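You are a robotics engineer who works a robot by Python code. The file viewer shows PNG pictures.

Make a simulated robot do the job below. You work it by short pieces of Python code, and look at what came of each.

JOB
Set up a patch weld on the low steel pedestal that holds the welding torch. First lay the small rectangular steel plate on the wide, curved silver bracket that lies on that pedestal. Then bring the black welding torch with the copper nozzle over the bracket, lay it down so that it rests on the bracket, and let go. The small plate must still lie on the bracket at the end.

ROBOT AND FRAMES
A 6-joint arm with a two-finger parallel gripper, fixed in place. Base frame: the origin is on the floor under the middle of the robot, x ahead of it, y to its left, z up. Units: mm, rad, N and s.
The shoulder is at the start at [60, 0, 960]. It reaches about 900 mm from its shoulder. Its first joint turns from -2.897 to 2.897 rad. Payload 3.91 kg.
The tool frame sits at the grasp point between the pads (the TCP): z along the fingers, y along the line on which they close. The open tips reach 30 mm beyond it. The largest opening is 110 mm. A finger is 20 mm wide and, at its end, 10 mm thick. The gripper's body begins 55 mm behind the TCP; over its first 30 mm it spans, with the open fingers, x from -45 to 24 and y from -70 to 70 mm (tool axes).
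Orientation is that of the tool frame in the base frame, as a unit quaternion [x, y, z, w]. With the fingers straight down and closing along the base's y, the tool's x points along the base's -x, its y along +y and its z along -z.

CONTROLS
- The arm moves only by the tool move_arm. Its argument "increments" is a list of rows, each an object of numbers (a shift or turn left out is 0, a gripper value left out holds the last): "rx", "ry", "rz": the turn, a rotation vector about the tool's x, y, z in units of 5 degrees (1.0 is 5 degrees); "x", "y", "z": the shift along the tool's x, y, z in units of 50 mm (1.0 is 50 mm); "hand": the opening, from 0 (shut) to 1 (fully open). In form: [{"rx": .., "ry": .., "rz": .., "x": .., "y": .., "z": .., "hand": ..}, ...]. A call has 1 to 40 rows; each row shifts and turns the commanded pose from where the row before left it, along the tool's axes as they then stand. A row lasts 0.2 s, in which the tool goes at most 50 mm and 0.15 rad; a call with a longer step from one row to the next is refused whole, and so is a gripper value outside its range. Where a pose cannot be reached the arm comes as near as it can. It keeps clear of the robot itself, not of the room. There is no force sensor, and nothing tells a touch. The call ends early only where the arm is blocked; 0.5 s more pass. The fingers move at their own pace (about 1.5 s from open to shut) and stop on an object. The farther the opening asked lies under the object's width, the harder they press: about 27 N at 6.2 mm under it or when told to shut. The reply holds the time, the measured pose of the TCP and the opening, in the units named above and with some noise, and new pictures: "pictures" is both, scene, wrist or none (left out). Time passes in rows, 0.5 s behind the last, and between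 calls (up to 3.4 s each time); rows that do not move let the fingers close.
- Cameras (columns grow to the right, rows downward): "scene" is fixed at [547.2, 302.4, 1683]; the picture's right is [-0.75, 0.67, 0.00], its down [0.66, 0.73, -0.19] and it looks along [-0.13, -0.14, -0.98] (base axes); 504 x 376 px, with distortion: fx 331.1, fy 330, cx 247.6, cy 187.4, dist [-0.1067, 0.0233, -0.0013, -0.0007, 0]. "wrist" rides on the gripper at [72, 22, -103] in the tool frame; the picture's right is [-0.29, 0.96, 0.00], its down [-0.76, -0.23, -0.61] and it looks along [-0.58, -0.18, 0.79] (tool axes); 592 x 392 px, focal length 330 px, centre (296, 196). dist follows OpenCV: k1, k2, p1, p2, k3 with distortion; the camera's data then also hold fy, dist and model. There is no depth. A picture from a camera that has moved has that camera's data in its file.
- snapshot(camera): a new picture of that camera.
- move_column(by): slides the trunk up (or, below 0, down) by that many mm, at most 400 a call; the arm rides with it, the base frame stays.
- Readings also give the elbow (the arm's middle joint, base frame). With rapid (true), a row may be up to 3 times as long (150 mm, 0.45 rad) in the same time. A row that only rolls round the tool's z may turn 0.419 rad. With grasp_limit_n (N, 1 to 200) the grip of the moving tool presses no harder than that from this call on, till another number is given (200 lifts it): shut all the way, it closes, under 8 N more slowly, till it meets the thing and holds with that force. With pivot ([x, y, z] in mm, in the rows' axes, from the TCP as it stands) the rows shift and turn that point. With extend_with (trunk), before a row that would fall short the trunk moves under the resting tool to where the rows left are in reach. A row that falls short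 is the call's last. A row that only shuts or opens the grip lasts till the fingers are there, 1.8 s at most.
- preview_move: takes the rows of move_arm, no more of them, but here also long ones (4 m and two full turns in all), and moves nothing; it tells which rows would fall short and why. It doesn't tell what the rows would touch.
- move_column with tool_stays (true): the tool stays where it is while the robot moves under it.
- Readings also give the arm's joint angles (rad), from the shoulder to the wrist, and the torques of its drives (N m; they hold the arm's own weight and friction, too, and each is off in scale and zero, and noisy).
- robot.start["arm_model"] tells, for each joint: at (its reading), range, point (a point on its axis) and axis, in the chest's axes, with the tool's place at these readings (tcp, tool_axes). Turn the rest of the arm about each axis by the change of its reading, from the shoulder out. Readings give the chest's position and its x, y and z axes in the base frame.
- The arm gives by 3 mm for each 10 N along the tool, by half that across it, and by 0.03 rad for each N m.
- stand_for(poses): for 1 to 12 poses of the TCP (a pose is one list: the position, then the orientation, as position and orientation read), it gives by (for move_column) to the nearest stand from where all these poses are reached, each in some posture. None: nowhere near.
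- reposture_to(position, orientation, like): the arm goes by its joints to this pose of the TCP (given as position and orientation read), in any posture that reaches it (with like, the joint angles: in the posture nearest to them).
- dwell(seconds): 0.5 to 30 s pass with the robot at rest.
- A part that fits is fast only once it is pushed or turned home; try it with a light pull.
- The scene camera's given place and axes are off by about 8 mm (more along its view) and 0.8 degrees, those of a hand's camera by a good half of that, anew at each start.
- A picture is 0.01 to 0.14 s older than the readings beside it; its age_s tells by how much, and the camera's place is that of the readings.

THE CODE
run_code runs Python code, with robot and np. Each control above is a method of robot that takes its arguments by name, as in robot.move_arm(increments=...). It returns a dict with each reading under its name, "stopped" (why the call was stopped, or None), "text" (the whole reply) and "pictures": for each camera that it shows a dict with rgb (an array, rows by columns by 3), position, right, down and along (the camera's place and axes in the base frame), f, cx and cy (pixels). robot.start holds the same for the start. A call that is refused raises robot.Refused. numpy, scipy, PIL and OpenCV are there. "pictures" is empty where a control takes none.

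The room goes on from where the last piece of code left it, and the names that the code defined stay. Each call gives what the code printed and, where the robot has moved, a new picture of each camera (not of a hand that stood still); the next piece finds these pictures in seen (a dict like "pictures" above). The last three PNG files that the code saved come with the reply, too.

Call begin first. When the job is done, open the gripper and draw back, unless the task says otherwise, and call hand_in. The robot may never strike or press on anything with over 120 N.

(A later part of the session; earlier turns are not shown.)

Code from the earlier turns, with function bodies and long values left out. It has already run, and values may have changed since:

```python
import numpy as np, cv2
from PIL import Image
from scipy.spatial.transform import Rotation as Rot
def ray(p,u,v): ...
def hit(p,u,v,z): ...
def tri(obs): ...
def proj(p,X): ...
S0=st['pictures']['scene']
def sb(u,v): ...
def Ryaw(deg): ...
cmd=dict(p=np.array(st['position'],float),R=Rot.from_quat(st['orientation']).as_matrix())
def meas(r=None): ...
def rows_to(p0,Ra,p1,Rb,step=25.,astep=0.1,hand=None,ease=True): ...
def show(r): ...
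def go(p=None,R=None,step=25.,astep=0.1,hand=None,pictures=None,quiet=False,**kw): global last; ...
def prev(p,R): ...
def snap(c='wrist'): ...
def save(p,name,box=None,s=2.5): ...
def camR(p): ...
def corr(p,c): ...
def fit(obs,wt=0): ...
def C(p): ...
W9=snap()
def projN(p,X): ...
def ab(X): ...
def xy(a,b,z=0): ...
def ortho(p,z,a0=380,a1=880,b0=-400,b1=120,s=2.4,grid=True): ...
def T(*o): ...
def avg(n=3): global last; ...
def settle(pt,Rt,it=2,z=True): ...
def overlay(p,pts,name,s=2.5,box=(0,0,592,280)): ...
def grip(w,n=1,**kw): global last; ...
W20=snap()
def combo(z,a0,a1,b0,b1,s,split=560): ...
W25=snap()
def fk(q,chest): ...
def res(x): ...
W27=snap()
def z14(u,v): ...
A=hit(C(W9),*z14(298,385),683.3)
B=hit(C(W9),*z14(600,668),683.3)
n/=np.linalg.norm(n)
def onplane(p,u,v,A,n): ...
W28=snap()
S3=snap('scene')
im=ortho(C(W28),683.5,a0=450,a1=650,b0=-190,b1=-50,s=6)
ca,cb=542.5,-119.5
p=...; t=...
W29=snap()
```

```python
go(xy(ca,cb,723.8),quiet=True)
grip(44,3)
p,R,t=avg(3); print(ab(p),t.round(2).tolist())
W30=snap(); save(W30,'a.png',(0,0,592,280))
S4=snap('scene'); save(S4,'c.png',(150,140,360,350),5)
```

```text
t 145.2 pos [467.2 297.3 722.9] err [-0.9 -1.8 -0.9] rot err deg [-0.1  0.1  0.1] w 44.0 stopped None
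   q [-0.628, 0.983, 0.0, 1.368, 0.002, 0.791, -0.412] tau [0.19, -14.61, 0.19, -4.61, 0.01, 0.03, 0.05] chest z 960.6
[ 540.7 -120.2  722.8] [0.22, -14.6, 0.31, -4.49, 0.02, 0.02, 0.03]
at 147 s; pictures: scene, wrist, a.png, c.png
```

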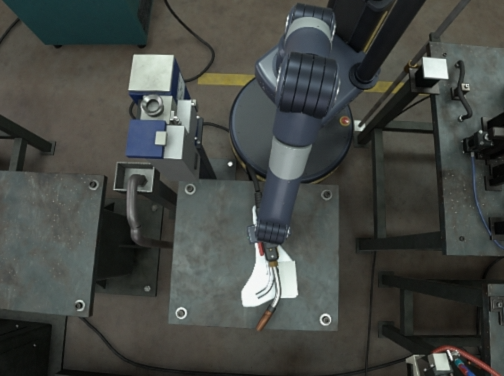

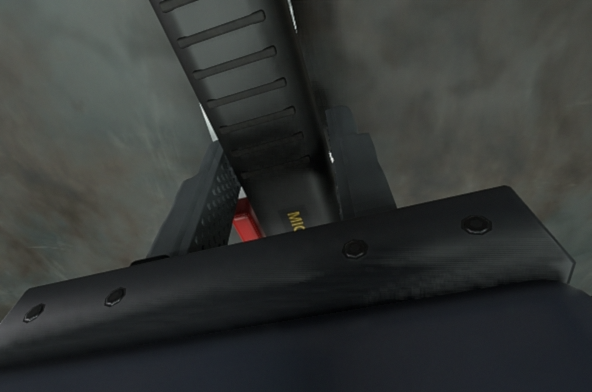

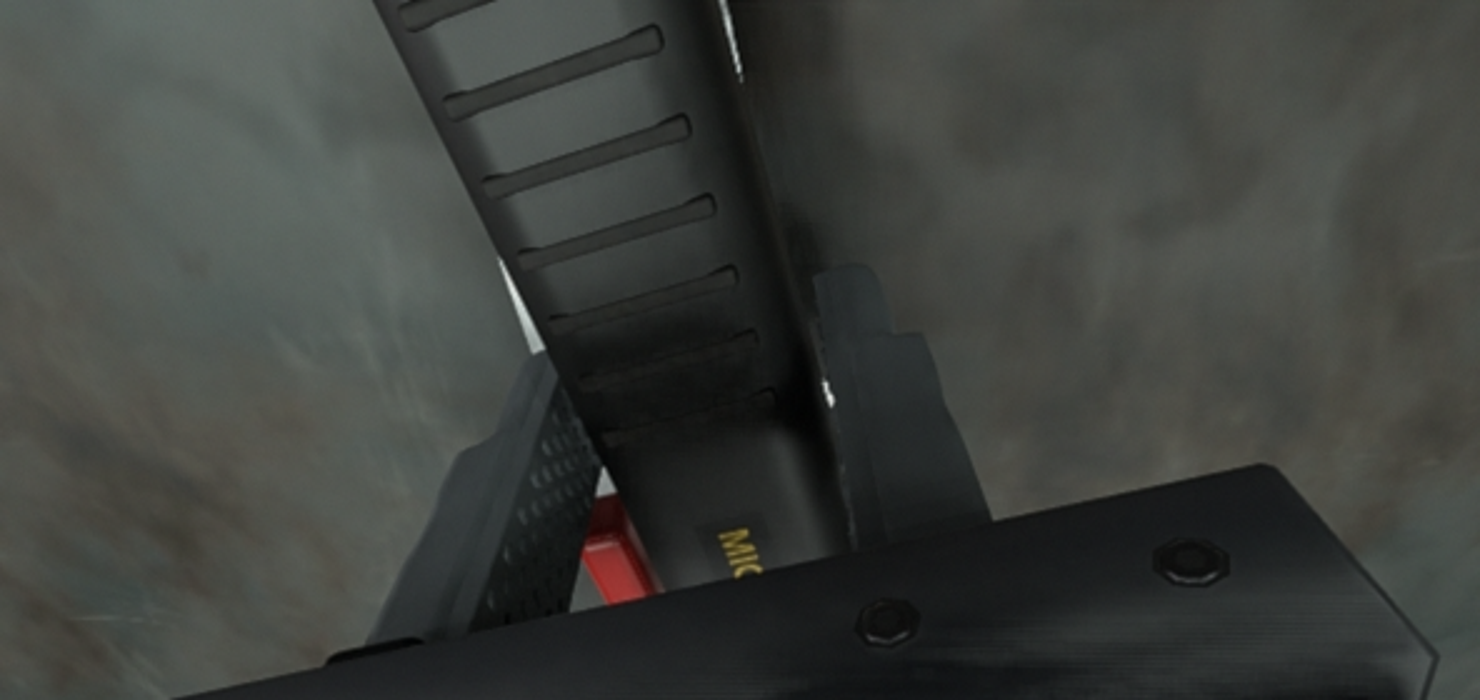

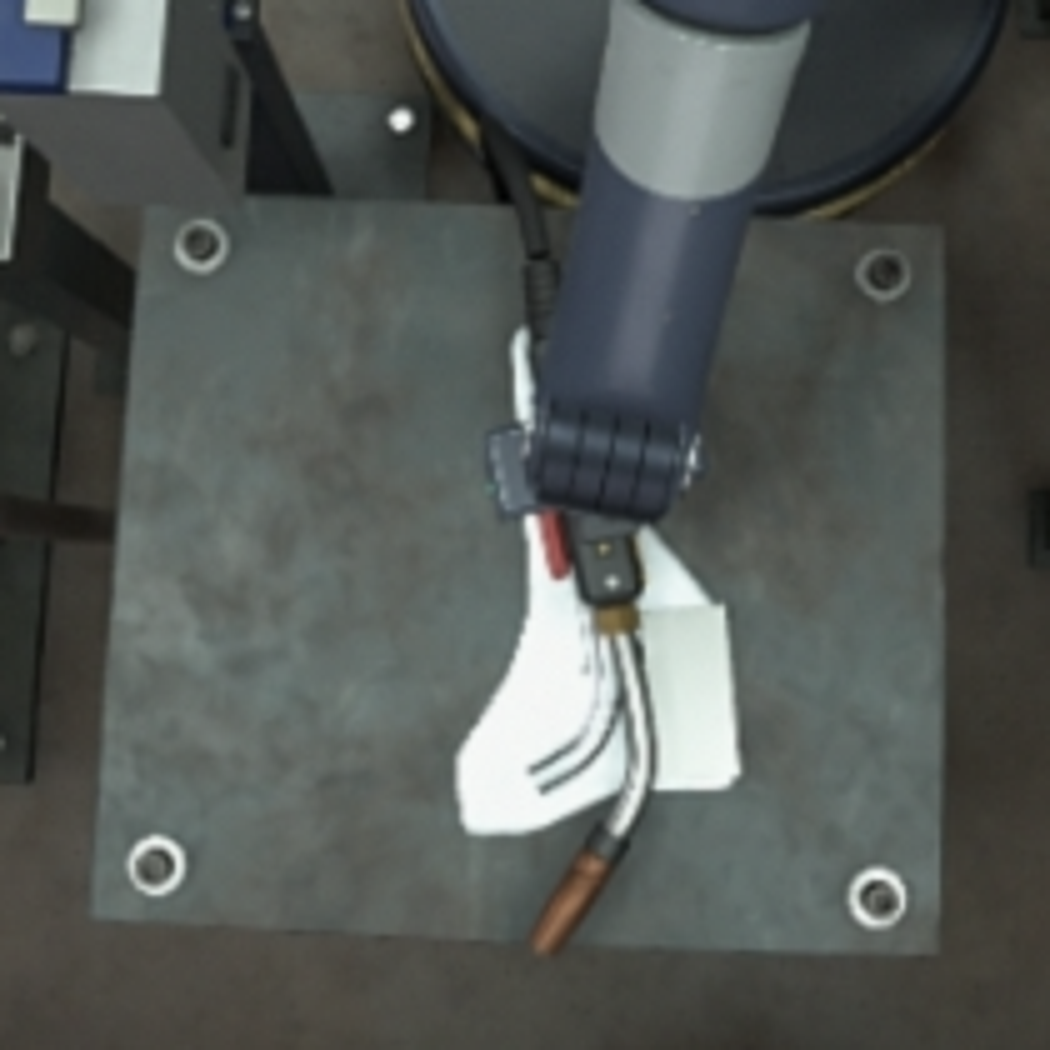

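```python
grip(52,2); grip(72,2)
W31=snap()
go(xy(ca,cb,745),step=5)
go(xy(ca,cb,810),step=14,hand=1)
go(xy(580,-20,800),Ryaw(-32),astep=0.12)
W32=snap(); save(W32,'a.png',(0,0,592,280))
go(xy(520,-140,930),Ryaw(58),astep=0.12)
W33=snap(); save(W33,'b.png',(0,0,592,280))
go(xy(580,-200,800),Ryaw(148),astep=0.12)
W34=snap(); save(W34,'c.png',(0,0,592,280))
```

```text
t 147.7 pos [467.2 297.3 723. ] err [-0.9 -1.8 -0.8] rot err deg [-0.1  0.1  0.1] w 51.8 stopped None
   q [-0.628, 0.983, 0.0, 1.368, 0.0, 0.792, -0.41] tau [0.38, -14.73, 0.23, -4.63, 0.01, 0.0, 0.04] chest z 960.6
t 148.7 pos [467.1 297.3 723.2] err [-1.  -1.8 -0.6] rot err deg [-0.1  0.2  0. ] w 71.9 stopped None
   q [-0.628, 0.983, 0.0, 1.367, 0.0, 0.794, -0.41] tau [0.06, -14.53, 0.28, -4.66, -0.01, 0.03, 0.05] chest z 960.6
t 150.5 pos [468.  297.5 745. ] err [-0.1 -1.6  0. ] rot err deg [-0.1  0.2  0. ] w 71.9 stopped None
   q [-0.63, 0.941, 0.0, 1.368, 0.0, 0.834, -0.41] tau [0.33, -14.84, 0.04, -4.57, 0.02, 0.09, 0.02] chest z 960.6
t 152.3 pos [468.3 297.8 810.6] err [ 0.2 -1.3  0.6] rot err deg [-0.3  0.2  0. ] w 109.9 stopped None
   q [-0.628, 0.817, 0.0, 1.356, 0.0, 0.972, -0.41] tau [-0.22, -13.65, 0.16, -5.65, 0.04, 0.06, 0.08] chest z 960.6
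t 155.8 pos [424.6 394.4 800.3] err [ 0.3 -1.6  0.3] rot err deg [-0.1 -0.2 -0. ] w 109.9 stopped None
   q [-0.826, 0.899, 0.0, 1.232, -0.003, 1.009, 1.386] tau [0.42, -14.94, 0.13, -5.46, 0.0, -0.1, 0.03] chest z 960.6
t 159.4 pos [467.7 266.3 930.4] err [ 1.  -2.4  0.4] rot err deg [ 0.2 -0.   0.2] w 109.9 stopped None
   q [-0.579, 0.595, 0.0, 1.323, 0.002, 1.22, -0.436] tau [0.32, -11.64, 0.34, -6.69, -0.07, -0.02, 0.07] chest z 960.6
t 163.1 pos [552.2 267.1 800.2] err [ 0.7 -1.6  0.2] rot err deg [-0.4  0.1 -0. ] w 109.9 stopped None
   q [-0.499, 0.955, 0.0, 1.122, -0.005, 1.068, -2.079] tau [0.16, -15.4, 0.26, -5.89, -0.08, -0.04, 0.06] chest z 960.6
at 163 s; pictures: scene, wrist, a.png, b.png, c.png
```

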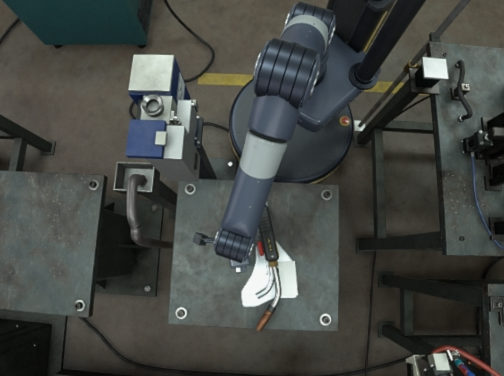

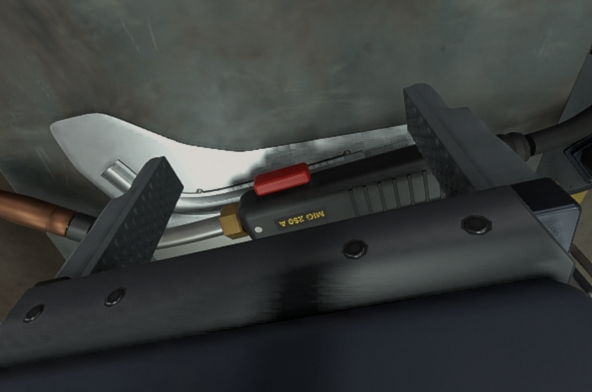

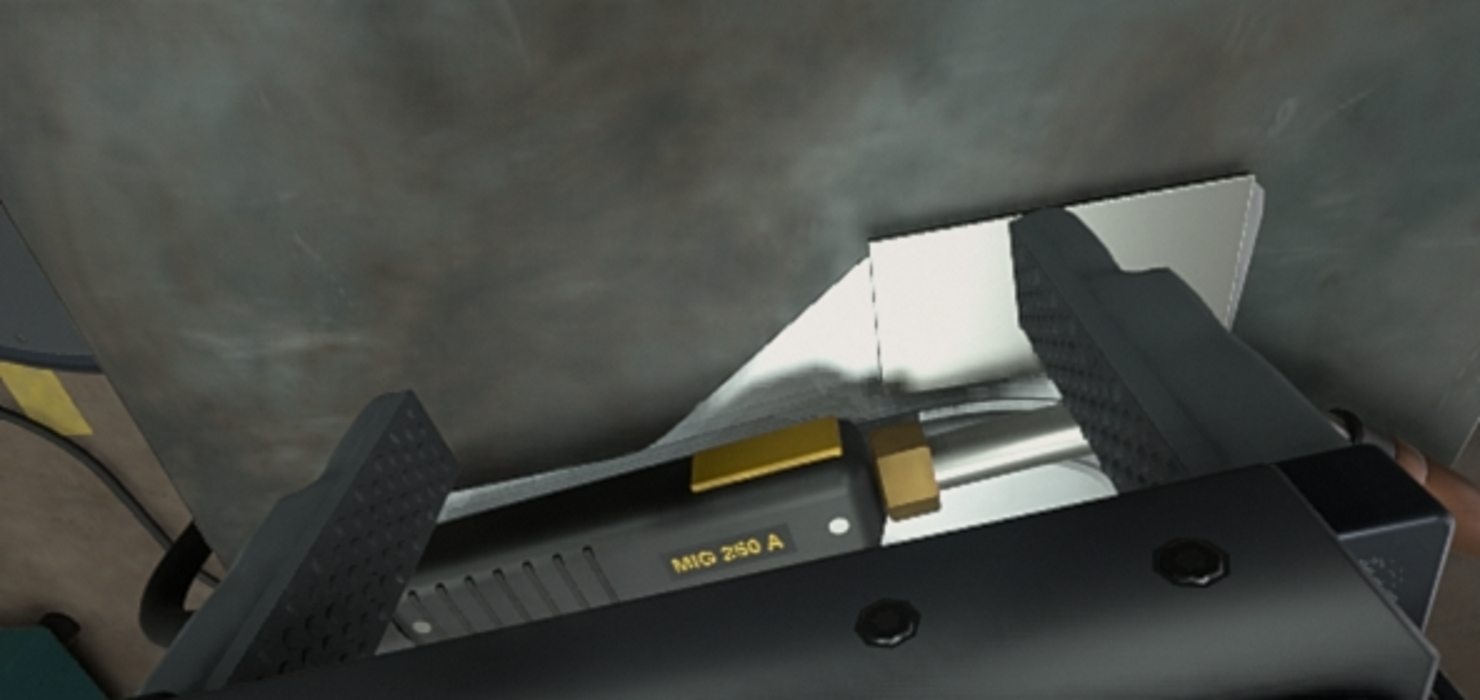

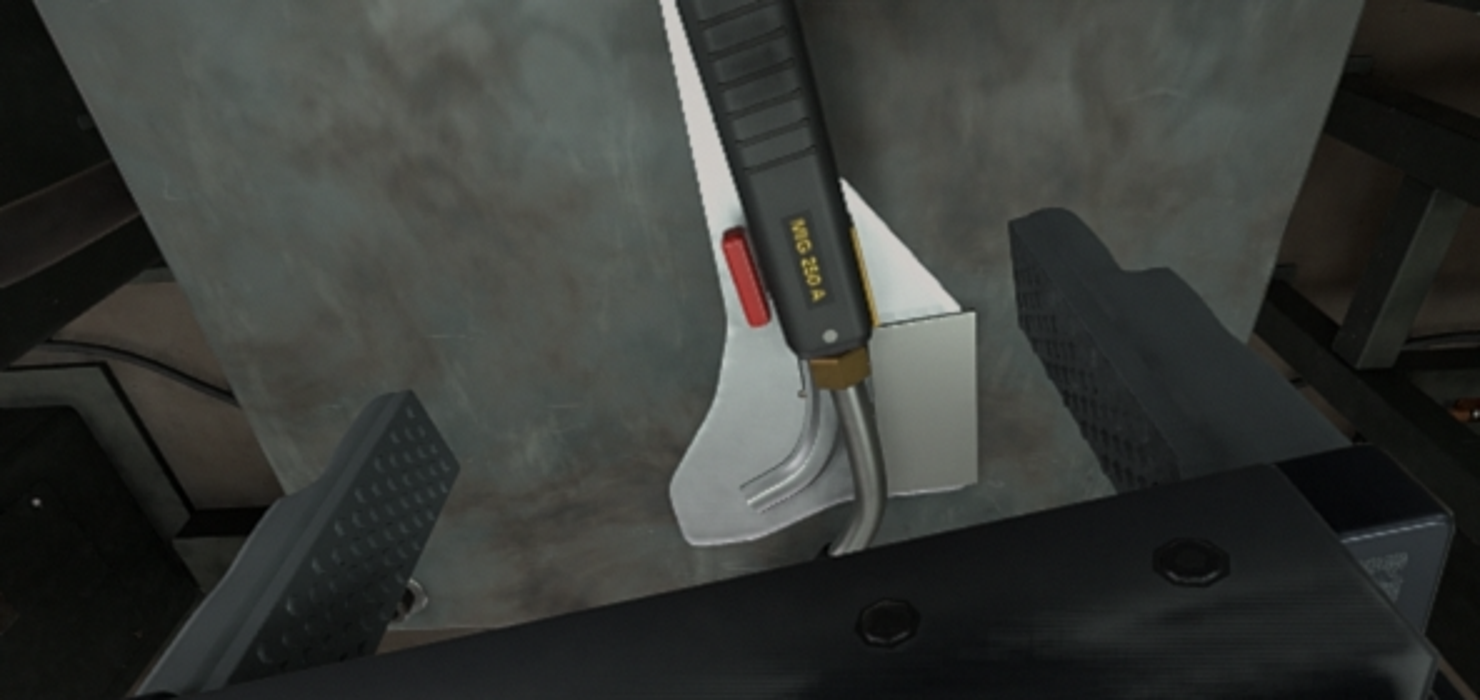

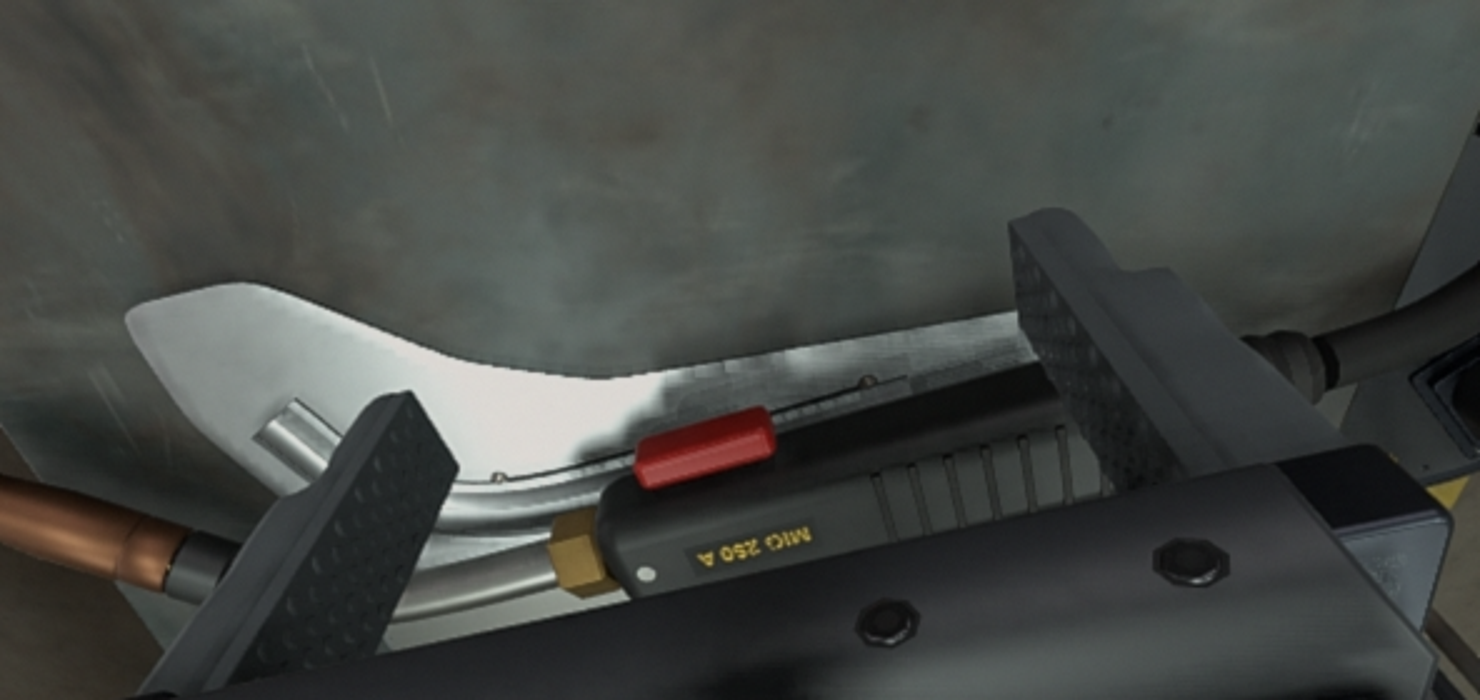

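```python
print('front screw',T((W32,839,526),(W33,830,336),(W34,646,574)))
print('rear screw at z 722',ab(hit(C(W32),421/2.5,627/2.5,722)))
go(xy(520,-180,900),Ryaw(100),astep=0.12)
go(xy(400,-130,960),Ryaw(45),astep=0.12)
go([325.7,20,977.7],Ryaw(0))
Sa=snap('scene'); robot.dwell(seconds=10); Sb=snap('scene')
save(Sb,'a.png',(150,140,360,350),6)
d=np.abs(cv2.GaussianBlur(Sa['rgb'].astype('f4'),(3,3),0)-cv2.GaussianBlur(Sb['rgb'].astype('f4'),(3,3),0)).mean(2)
print('max change on pedestal',d[180:335,170:340].max())
Image.fromarray(np.hstack([S0['rgb'],Sb['rgb']])).resize((1512,564),Image.LANCZOS).save('b.png')
```

```text
front screw (array([503.9, 356.6, 721.9]), array([ 608.4, -104.1,  721.9]), [0.2, 0.3, 0.1])
rear screw at z 722 [ 474.3 -139.8  722. ]
t 165.3 pos [494.5 238.4 900.3] err [-0.5 -2.   0.3] rot err deg [ 0.1 -0.1 -0. ] w 109.9 stopped None
   q [-0.501, 0.654, 0.0, 1.325, -0.002, 1.157, -1.243] tau [-0.07, -12.4, 0.35, -6.23, -0.01, 0.12, 0.02] chest z 960.6
t 168.3 pos [376.2 188.6 960.3] err [ 1.4 -2.3  0.3] rot err deg [-0.   0.1 -0.1] w 109.9 stopped None
   q [-0.538, 0.267, 0.0, 1.688, 0.0, 1.187, -0.244] tau [0.69, -7.32, 0.17, -6.63, 0.04, 0.0, -0.01] chest z 960.7
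t 170.7 pos [324.5  17.3 977.1] err [-1.2 -2.7 -0.6] rot err deg [ 0.1  0.1 -0.3] w 109.9 stopped None
   q [-0.063, -0.031, 0.0, 1.941, 0.003, 1.234, 0.066] tau [-0.36, -3.78, 0.33, -6.65, -0.08, -0.04, 0.06] chest z 960.7
max change on pedestal 1.7083334
at 181 s; pictures: scene, wrist, a.png, b.png
```

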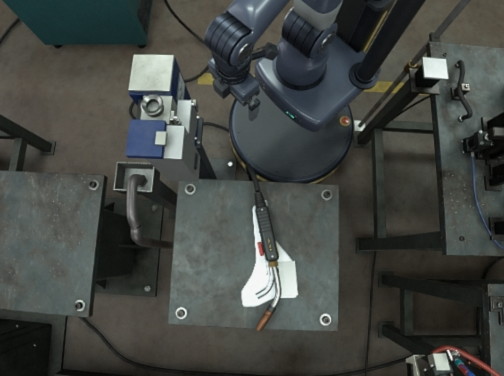

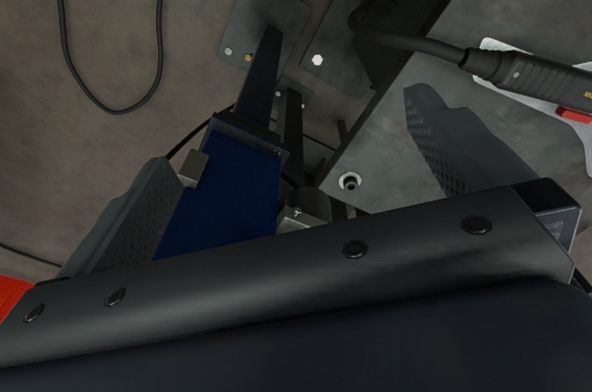

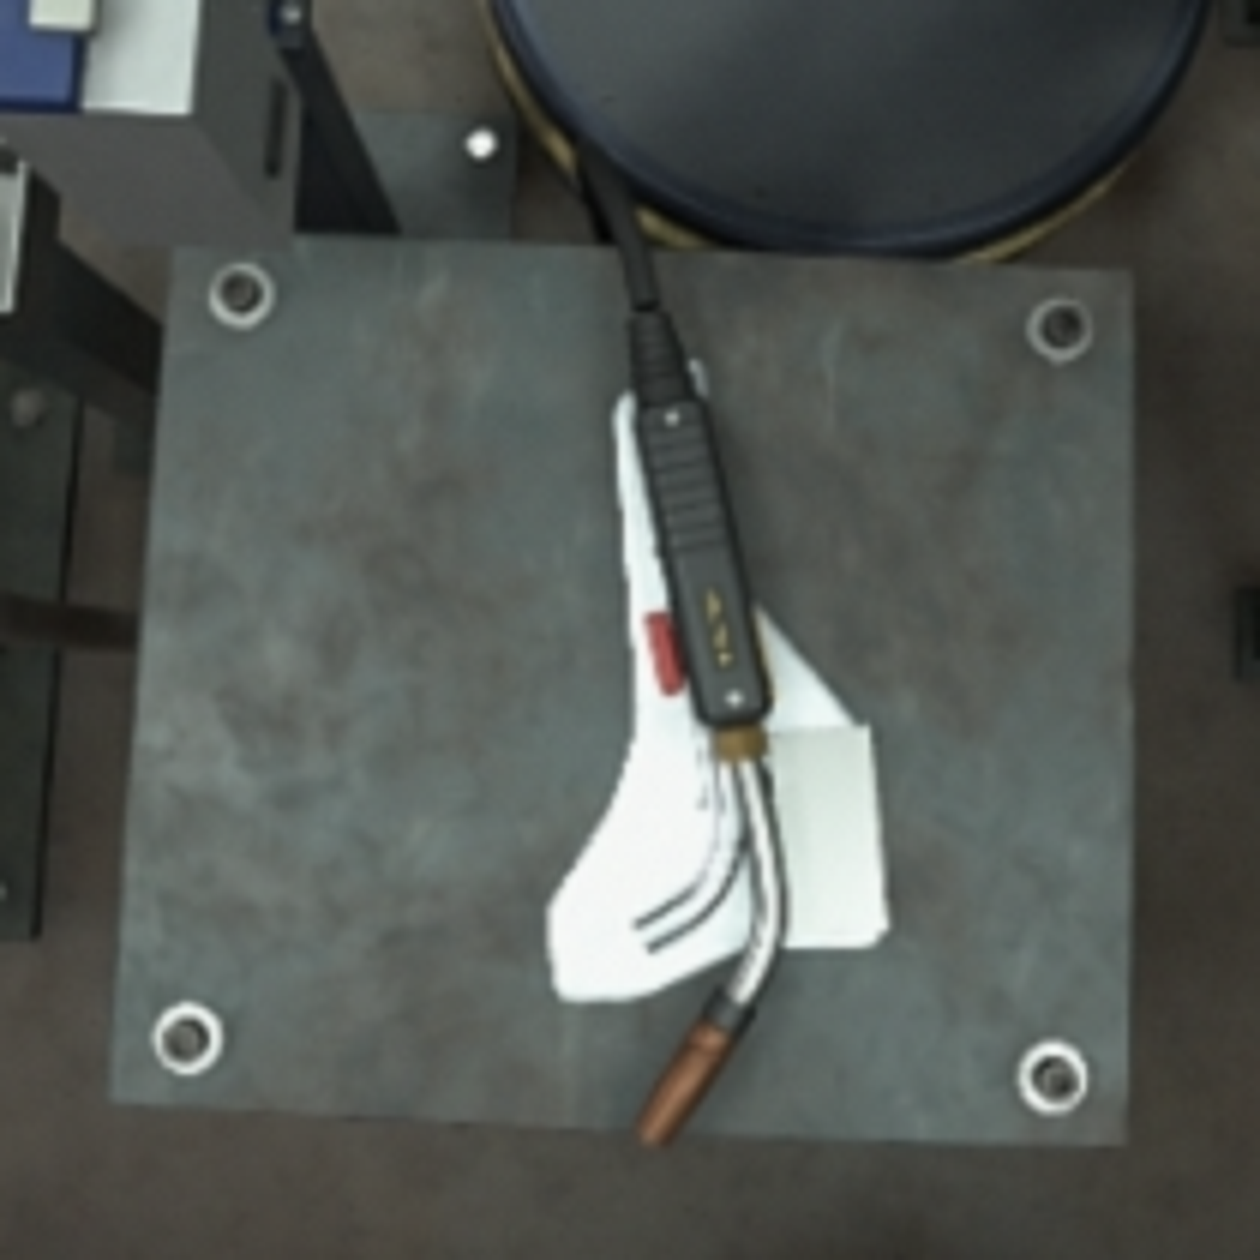

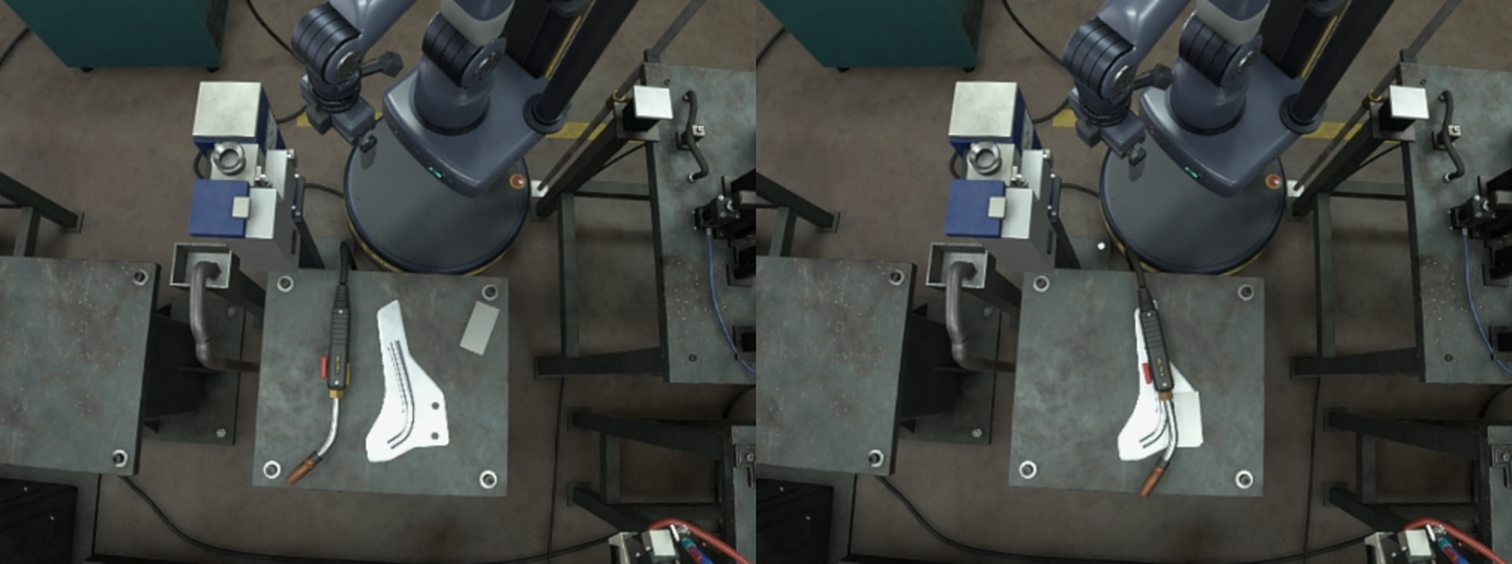

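Request:
hand_in()

```text
Handed in.
```

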